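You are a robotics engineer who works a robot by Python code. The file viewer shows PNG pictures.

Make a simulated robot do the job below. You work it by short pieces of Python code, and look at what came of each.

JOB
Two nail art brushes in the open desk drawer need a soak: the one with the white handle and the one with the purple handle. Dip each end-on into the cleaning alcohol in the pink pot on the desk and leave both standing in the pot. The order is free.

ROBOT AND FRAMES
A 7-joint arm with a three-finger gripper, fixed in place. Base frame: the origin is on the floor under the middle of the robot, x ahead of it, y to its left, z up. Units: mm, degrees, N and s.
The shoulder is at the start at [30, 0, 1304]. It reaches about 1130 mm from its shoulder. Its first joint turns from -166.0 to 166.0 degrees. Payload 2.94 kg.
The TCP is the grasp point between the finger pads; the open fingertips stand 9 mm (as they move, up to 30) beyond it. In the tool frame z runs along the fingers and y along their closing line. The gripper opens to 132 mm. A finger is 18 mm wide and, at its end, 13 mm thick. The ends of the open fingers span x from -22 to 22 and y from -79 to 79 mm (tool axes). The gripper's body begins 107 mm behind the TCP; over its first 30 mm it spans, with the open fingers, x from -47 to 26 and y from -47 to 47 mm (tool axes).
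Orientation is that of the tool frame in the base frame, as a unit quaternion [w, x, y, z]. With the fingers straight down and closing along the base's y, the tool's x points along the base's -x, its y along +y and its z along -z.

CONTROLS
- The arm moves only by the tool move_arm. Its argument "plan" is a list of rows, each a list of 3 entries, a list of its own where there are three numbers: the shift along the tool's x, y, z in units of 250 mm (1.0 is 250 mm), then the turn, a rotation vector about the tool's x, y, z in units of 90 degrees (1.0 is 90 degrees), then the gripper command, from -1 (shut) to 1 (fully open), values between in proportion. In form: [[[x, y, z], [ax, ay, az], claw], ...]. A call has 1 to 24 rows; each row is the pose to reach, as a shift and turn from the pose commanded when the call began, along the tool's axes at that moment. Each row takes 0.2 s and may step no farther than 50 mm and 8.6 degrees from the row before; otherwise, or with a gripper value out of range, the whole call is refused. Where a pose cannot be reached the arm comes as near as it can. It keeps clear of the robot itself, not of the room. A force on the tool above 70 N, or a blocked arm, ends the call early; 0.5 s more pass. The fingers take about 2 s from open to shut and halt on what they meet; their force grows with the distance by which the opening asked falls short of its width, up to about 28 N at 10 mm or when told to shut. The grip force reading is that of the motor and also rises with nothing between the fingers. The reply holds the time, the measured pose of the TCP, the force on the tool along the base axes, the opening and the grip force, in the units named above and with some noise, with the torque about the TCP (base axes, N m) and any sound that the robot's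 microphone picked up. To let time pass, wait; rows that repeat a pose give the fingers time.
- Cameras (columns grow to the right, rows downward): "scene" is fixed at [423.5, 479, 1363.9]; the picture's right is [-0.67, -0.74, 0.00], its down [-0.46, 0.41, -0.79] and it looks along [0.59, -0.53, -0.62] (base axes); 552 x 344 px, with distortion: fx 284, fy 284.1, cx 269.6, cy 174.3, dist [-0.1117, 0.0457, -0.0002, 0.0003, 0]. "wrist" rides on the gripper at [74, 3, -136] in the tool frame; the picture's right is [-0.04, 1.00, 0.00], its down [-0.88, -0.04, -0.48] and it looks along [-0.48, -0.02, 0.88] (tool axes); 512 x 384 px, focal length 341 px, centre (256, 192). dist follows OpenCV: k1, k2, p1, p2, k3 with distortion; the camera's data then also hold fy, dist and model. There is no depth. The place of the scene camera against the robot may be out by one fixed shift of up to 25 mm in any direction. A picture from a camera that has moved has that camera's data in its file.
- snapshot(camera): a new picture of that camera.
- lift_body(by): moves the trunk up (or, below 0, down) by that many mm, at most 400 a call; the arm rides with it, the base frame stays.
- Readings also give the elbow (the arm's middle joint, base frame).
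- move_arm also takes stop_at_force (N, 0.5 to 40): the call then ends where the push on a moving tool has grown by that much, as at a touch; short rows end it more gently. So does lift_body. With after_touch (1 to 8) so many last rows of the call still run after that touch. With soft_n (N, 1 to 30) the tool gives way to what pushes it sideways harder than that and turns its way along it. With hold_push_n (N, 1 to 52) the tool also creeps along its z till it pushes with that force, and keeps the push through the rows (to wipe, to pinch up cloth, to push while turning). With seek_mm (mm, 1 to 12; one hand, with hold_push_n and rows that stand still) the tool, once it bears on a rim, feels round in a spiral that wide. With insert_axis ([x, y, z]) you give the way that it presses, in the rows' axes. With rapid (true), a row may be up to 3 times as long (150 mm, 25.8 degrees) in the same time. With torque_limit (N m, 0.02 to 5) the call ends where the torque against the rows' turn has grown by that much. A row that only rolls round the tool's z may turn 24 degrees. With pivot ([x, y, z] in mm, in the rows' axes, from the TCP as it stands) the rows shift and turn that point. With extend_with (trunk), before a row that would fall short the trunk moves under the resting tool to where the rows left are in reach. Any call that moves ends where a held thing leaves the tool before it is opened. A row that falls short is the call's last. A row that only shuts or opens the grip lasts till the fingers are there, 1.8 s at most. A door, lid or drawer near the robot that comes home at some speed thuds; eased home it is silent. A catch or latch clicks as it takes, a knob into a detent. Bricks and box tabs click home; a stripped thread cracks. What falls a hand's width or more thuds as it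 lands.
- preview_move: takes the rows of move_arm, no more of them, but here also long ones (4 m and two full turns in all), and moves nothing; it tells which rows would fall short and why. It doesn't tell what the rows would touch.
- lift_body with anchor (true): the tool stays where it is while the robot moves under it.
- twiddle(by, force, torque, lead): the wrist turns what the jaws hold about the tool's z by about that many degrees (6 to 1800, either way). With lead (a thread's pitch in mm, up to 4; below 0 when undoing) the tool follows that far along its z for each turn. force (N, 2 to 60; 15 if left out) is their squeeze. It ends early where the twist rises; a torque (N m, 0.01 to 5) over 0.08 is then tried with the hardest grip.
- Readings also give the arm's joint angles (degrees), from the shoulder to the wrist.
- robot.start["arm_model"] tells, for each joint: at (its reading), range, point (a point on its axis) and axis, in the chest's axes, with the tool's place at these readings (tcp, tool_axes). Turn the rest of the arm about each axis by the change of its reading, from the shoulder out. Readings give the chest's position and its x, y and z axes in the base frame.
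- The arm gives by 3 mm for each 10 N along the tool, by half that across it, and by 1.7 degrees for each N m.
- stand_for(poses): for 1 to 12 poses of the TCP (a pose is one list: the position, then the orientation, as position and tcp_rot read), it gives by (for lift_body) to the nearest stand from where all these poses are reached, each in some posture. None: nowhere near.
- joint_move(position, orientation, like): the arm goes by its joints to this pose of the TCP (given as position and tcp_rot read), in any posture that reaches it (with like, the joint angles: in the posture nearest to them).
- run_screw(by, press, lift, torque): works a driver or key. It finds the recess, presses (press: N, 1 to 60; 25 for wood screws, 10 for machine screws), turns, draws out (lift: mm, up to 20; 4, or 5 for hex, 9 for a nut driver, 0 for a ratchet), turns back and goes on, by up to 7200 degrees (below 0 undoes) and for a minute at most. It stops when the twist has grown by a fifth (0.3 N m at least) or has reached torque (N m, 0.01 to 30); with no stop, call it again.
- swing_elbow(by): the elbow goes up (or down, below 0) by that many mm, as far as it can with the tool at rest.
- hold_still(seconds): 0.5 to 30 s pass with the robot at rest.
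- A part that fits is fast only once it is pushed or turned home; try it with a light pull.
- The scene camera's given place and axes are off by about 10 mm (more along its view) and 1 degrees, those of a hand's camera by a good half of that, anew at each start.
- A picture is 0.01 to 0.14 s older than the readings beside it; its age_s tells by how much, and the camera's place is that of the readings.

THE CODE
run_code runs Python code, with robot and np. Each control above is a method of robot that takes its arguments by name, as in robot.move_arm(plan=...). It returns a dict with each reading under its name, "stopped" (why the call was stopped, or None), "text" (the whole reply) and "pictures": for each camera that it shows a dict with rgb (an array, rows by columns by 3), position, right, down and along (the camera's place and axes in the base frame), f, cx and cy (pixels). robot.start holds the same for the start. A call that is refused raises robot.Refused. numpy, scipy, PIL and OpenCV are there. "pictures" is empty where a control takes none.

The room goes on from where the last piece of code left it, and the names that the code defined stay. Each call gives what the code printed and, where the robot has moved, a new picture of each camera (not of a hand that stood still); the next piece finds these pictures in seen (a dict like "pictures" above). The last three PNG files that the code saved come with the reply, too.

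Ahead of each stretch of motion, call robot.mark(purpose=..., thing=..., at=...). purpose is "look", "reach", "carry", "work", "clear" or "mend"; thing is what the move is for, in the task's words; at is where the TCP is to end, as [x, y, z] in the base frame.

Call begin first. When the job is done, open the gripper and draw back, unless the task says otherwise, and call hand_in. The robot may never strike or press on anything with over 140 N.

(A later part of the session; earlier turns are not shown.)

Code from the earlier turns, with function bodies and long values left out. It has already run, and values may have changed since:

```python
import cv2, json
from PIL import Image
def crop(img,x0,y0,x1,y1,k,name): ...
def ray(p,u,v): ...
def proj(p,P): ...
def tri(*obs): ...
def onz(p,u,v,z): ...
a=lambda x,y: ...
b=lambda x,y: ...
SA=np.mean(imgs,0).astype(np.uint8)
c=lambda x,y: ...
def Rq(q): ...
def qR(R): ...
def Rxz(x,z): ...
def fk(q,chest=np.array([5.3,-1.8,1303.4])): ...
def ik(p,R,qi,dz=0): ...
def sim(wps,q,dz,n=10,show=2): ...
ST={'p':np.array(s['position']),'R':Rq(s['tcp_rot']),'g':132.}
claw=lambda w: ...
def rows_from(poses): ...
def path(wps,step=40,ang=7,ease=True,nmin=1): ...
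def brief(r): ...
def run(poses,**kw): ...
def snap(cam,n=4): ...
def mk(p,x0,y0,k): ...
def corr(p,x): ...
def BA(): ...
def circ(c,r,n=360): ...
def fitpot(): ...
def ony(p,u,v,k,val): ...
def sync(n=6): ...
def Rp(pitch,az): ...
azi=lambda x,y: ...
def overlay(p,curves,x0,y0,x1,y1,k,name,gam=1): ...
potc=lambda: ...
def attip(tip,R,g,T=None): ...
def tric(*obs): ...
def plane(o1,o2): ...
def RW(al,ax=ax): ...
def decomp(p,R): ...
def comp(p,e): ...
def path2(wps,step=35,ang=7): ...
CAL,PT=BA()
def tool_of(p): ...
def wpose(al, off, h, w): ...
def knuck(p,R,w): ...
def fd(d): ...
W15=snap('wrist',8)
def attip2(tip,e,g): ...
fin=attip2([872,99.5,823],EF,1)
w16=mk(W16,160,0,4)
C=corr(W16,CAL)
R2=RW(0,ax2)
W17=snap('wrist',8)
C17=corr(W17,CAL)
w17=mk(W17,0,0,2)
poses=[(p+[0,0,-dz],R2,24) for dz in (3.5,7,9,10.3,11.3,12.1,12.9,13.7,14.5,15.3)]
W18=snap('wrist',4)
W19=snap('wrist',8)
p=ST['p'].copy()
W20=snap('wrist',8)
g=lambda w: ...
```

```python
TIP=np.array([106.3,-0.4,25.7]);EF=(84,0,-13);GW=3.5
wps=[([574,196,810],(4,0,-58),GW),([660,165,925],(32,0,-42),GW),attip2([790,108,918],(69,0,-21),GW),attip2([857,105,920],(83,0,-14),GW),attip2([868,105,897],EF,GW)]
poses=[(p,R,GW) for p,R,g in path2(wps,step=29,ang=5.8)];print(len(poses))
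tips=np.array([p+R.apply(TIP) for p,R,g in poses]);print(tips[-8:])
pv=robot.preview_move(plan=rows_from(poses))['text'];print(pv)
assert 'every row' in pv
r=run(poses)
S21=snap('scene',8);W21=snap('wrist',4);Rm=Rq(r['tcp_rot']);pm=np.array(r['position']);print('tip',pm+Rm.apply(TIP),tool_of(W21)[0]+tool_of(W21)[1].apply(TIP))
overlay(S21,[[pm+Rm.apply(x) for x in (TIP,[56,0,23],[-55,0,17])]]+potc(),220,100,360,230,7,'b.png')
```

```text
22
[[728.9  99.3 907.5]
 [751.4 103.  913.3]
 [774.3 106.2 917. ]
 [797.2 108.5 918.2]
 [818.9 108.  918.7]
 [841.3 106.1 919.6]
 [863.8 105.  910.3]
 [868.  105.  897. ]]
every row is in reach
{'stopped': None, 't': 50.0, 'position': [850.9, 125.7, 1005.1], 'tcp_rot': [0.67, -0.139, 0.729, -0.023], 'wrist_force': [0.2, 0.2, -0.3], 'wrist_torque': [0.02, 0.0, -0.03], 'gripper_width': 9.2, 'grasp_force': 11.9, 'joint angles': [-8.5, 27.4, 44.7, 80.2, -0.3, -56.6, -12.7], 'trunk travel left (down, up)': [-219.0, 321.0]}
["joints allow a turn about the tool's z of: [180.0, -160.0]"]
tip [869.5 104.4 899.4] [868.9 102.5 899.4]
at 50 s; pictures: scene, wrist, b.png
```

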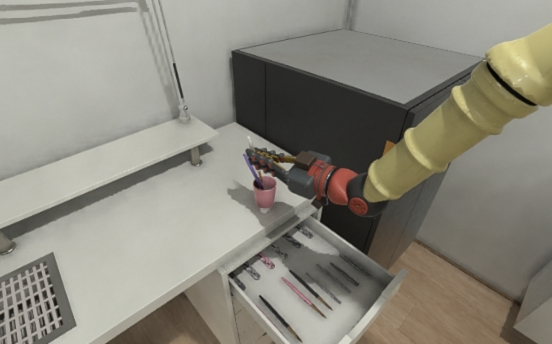

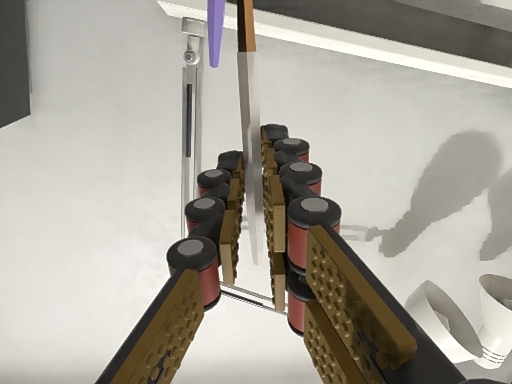

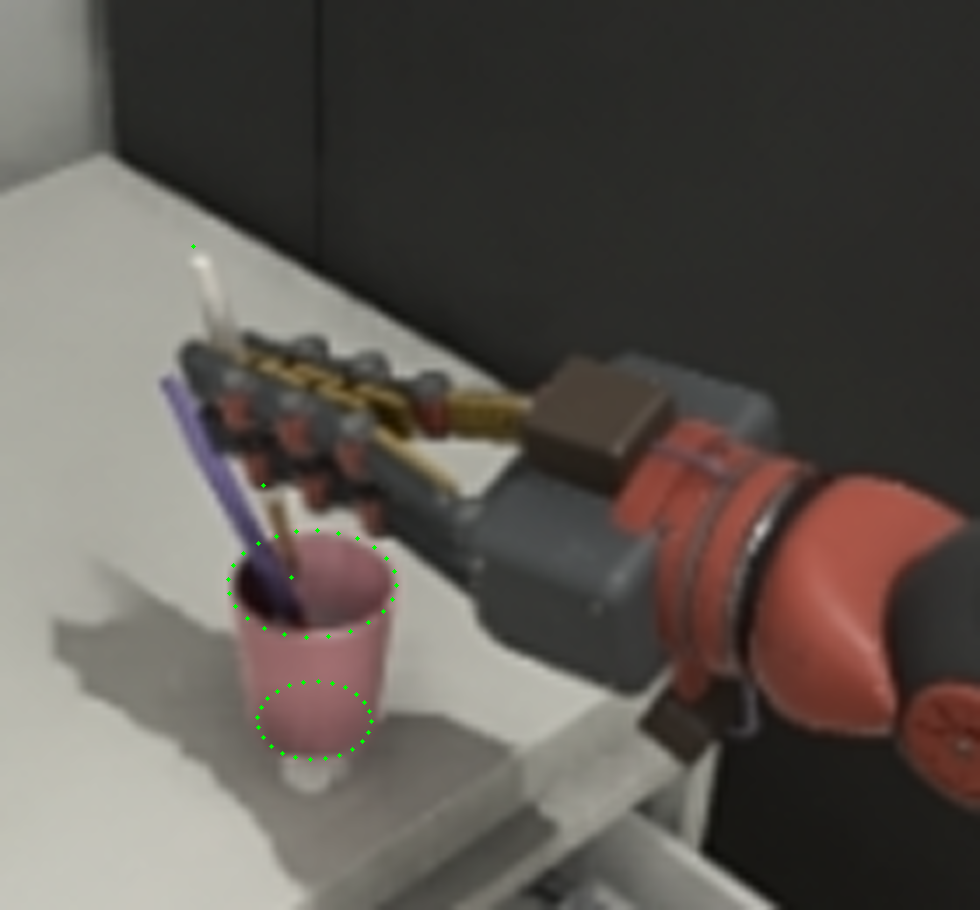

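```python
ST['p']=ST['p']+[0.8,-1.0,2.0]
poses=[(p,R,GW) for p,R,g in path([attip2([870,103,860],EF,GW),attip2([872,100,831],EF,GW)],step=10,ease=False)]+[attip2([872,99.5,z],EF,GW) for z in (828,826,824.5,823.2,822,821)]
r=run(poses,stop_at_force=2.0)
S22=snap('scene',8);W22=snap('wrist',4);Rm=Rq(r['tcp_rot']);pm=np.array(r['position']);print('tip',pm+Rm.apply(TIP),tool_of(W22)[0]+tool_of(W22)[1].apply(TIP))
overlay(S22,potc(),220,120,360,250,7,'b.png')
```

```text
{'stopped': "stopped in row 11: the force on the tool changed by as much as was asked; the commanded pose now lies on the row's line, as far along as the tool got", 't': 53.9, 'position': [854.4, 121.2, 930.2], 'tcp_rot': [0.668, -0.137, 0.731, -0.028], 'wrist_force': [0.5, -0.2, 0.1], 'wrist_torque': [0.0, -0.03, 0.01], 'gripper_width': 9.2, 'grasp_force': 12.1, 'joint angles': [-8.4, 36.0, 46.1, 74.5, 0.2, -60.9, -13.0], 'trunk travel left (down, up)': [-219.0, 321.0]}
["joints allow a turn about the tool's z of: [180.0, -150.0]", "stopped in row 11: the force on the tool changed by as much as was asked; the commanded pose now lies on the row's line, as far along as the tool got"]
tip [872.3  99.2 824.6] [872.  100.3 825.6]
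at 54 s; pictures: scene, wrist, b.png
```

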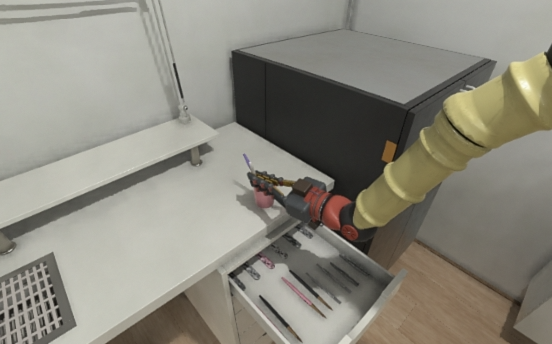

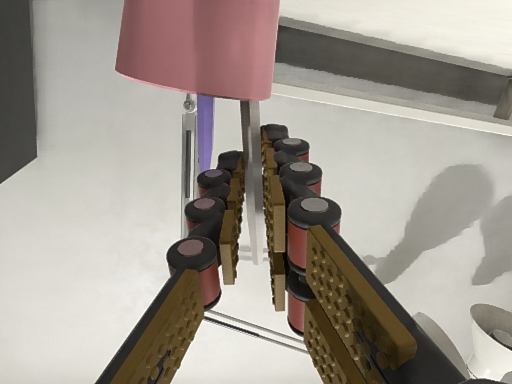

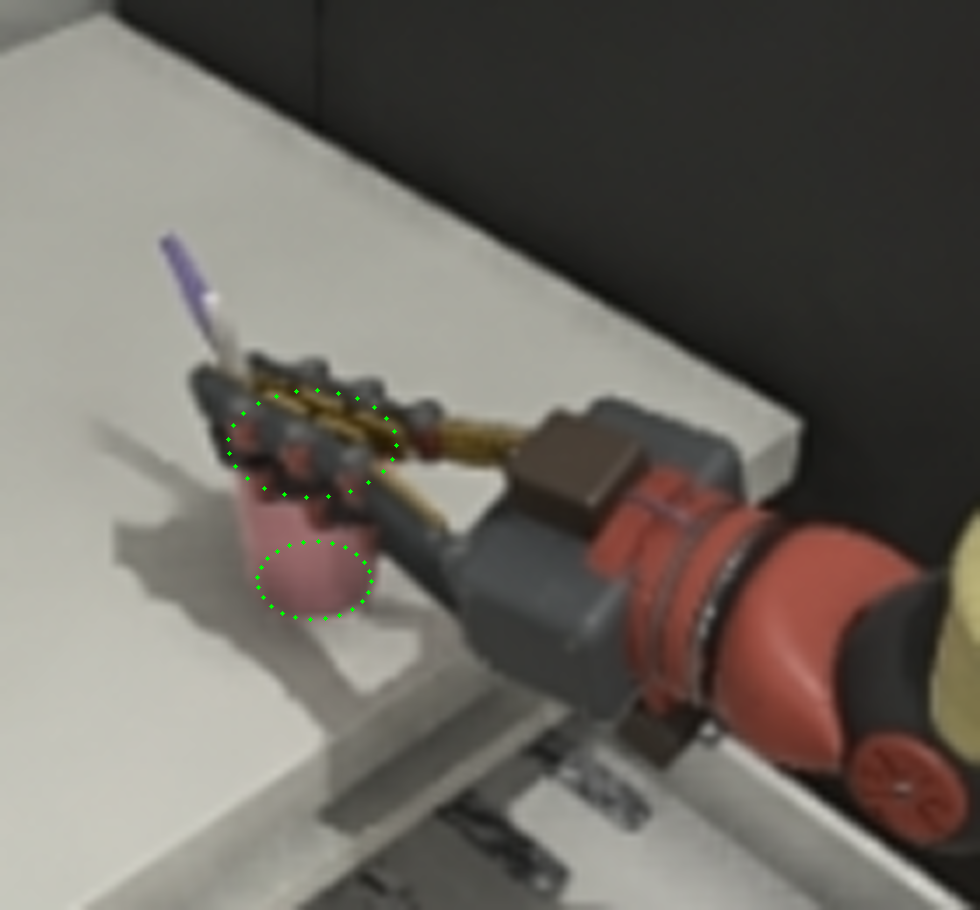

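```python
p=ST['p'].copy();R=ST['R']
end=p+R.apply([0,0,-150])+[0,0,50]
robot.mark(purpose='clear',thing='brush with the white handle',at=end.round().tolist())
poses=[(p,R,74)]
ST['g']=74.
poses+=path2([(p+R.apply([0,0,-55])+[0,0,2],R,74),(end,(62,0,-8),132)],step=26,ang=6)
r=run(poses)
S23=snap('scene',10);W23=snap('wrist',8)
overlay(S23,potc(),225,130,315,220,10,'a.png');crop(W23['rgb'],0,0,512,384,2,'b.png')
Image.fromarray(np.hstack([cv2.resize(x[205:344,220:410],None,fx=4,fy=4,interpolation=cv2.INTER_CUBIC) for x in (SA,S23['rgb'])])).save('c.png')
```

```text
{'stopped': None, 't': 57.8, 'position': [705.9, 100.2, 997.2], 'tcp_rot': [0.515, -0.123, 0.848, 0.005], 'wrist_force': [0.0, -0.5, 0.9], 'wrist_torque': [-0.01, -0.05, 0.0], 'gripper_width': 131.7, 'grasp_force': 0.1, 'joint angles': [-8.1, 7.2, 44.4, 103.5, -0.8, -37.2, -7.4], 'trunk travel left (down, up)': [-219.0, 321.0]}
["joints allow a turn about the tool's z of: [180.0, -160.0]"]
at 58 s; pictures: scene, wrist, a.png, b.png, c.png
```

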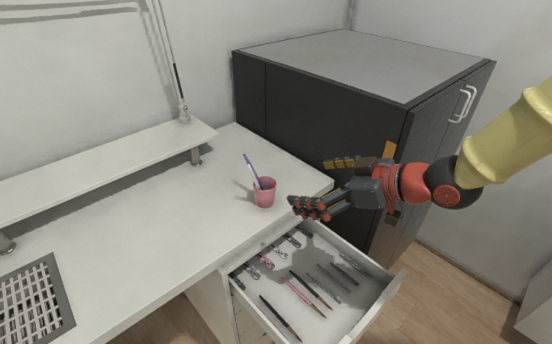

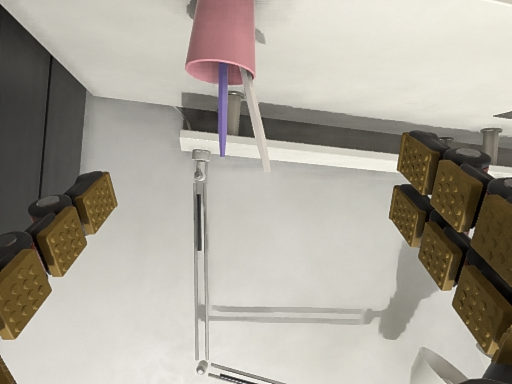

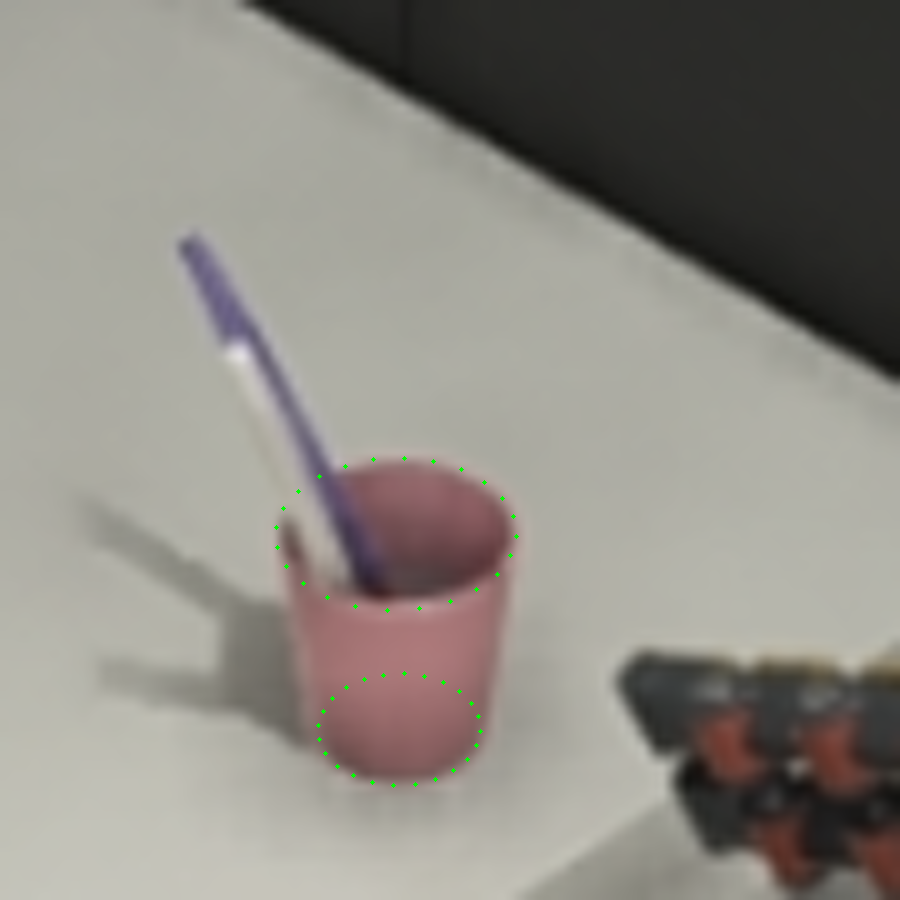

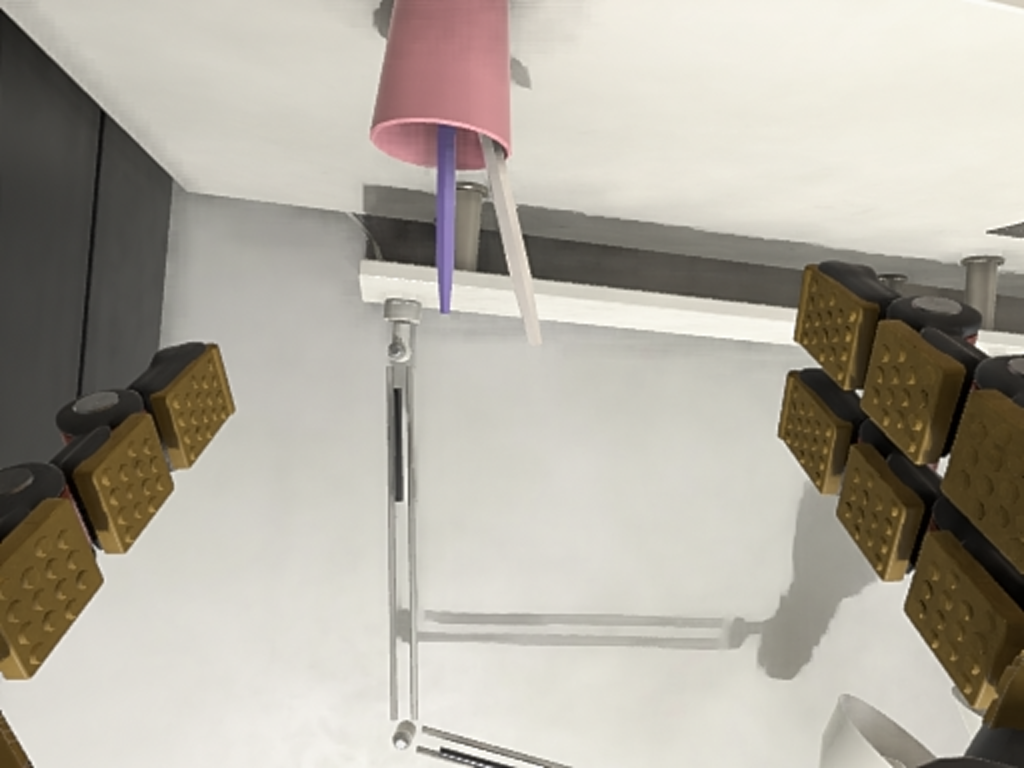

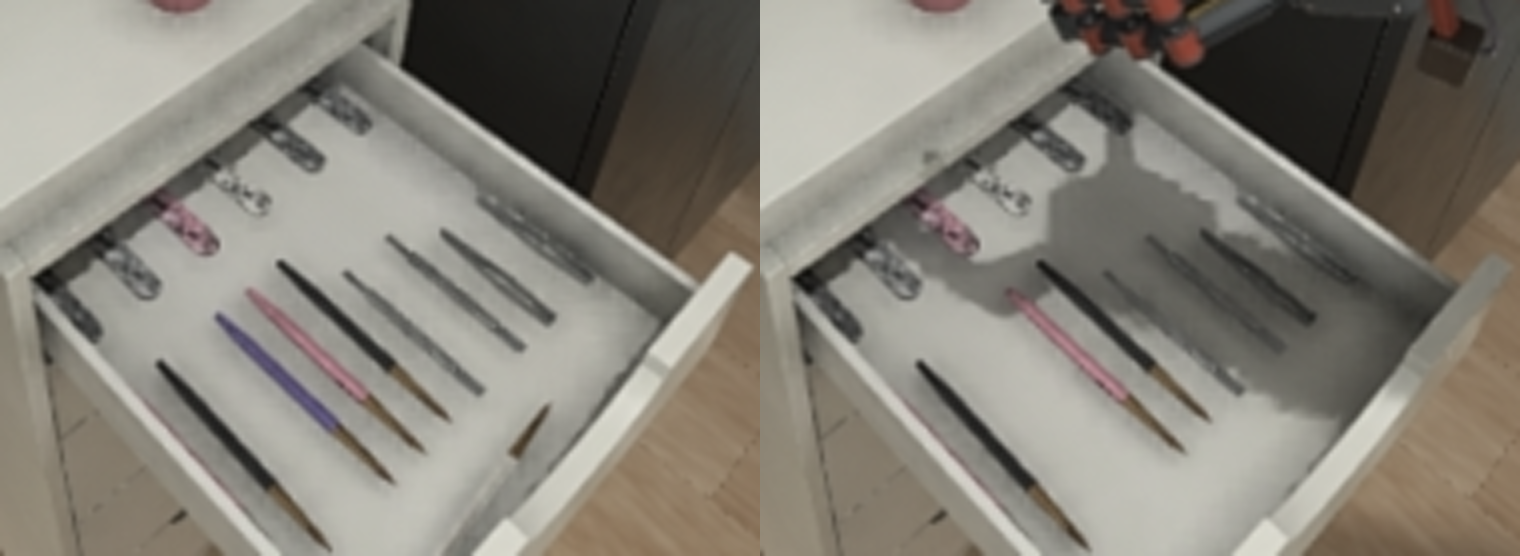

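```python
w23=mk(W23,0,0,2);s23=mk(S23,225,130,10)
for n,we,wl,se,sl in [('purple',(445,313),(446,130),(187,238),(372,580)),('white',(535,344),(490,142),(234,349),(335,575))]:
    E,e=tric(w23(*we),s23(*se))
    d=np.cross(plane(w23(*we),w23(*wl)),plane(s23(*se),s23(*sl)));d/=np.linalg.norm(d);d*=np.sign(d[2])
    print(n,'end',E,e,'lean',round(np.degrees(np.arccos(d[2])),1),'tip',E-161*d)
```

```text
purple end [938.6 106.7 958.4] [0.4, 0.4] lean 33.7 tip [851.4  87.5 824.4]
white end [870.4 143.8 975.6] [0.2, 0.2] lean 18.0 tip [868.1  94.2 822.4]
at 58 s; pictures: none, as the robot has not moved
```

Request:
hand_in()

```text
Handed in.
```

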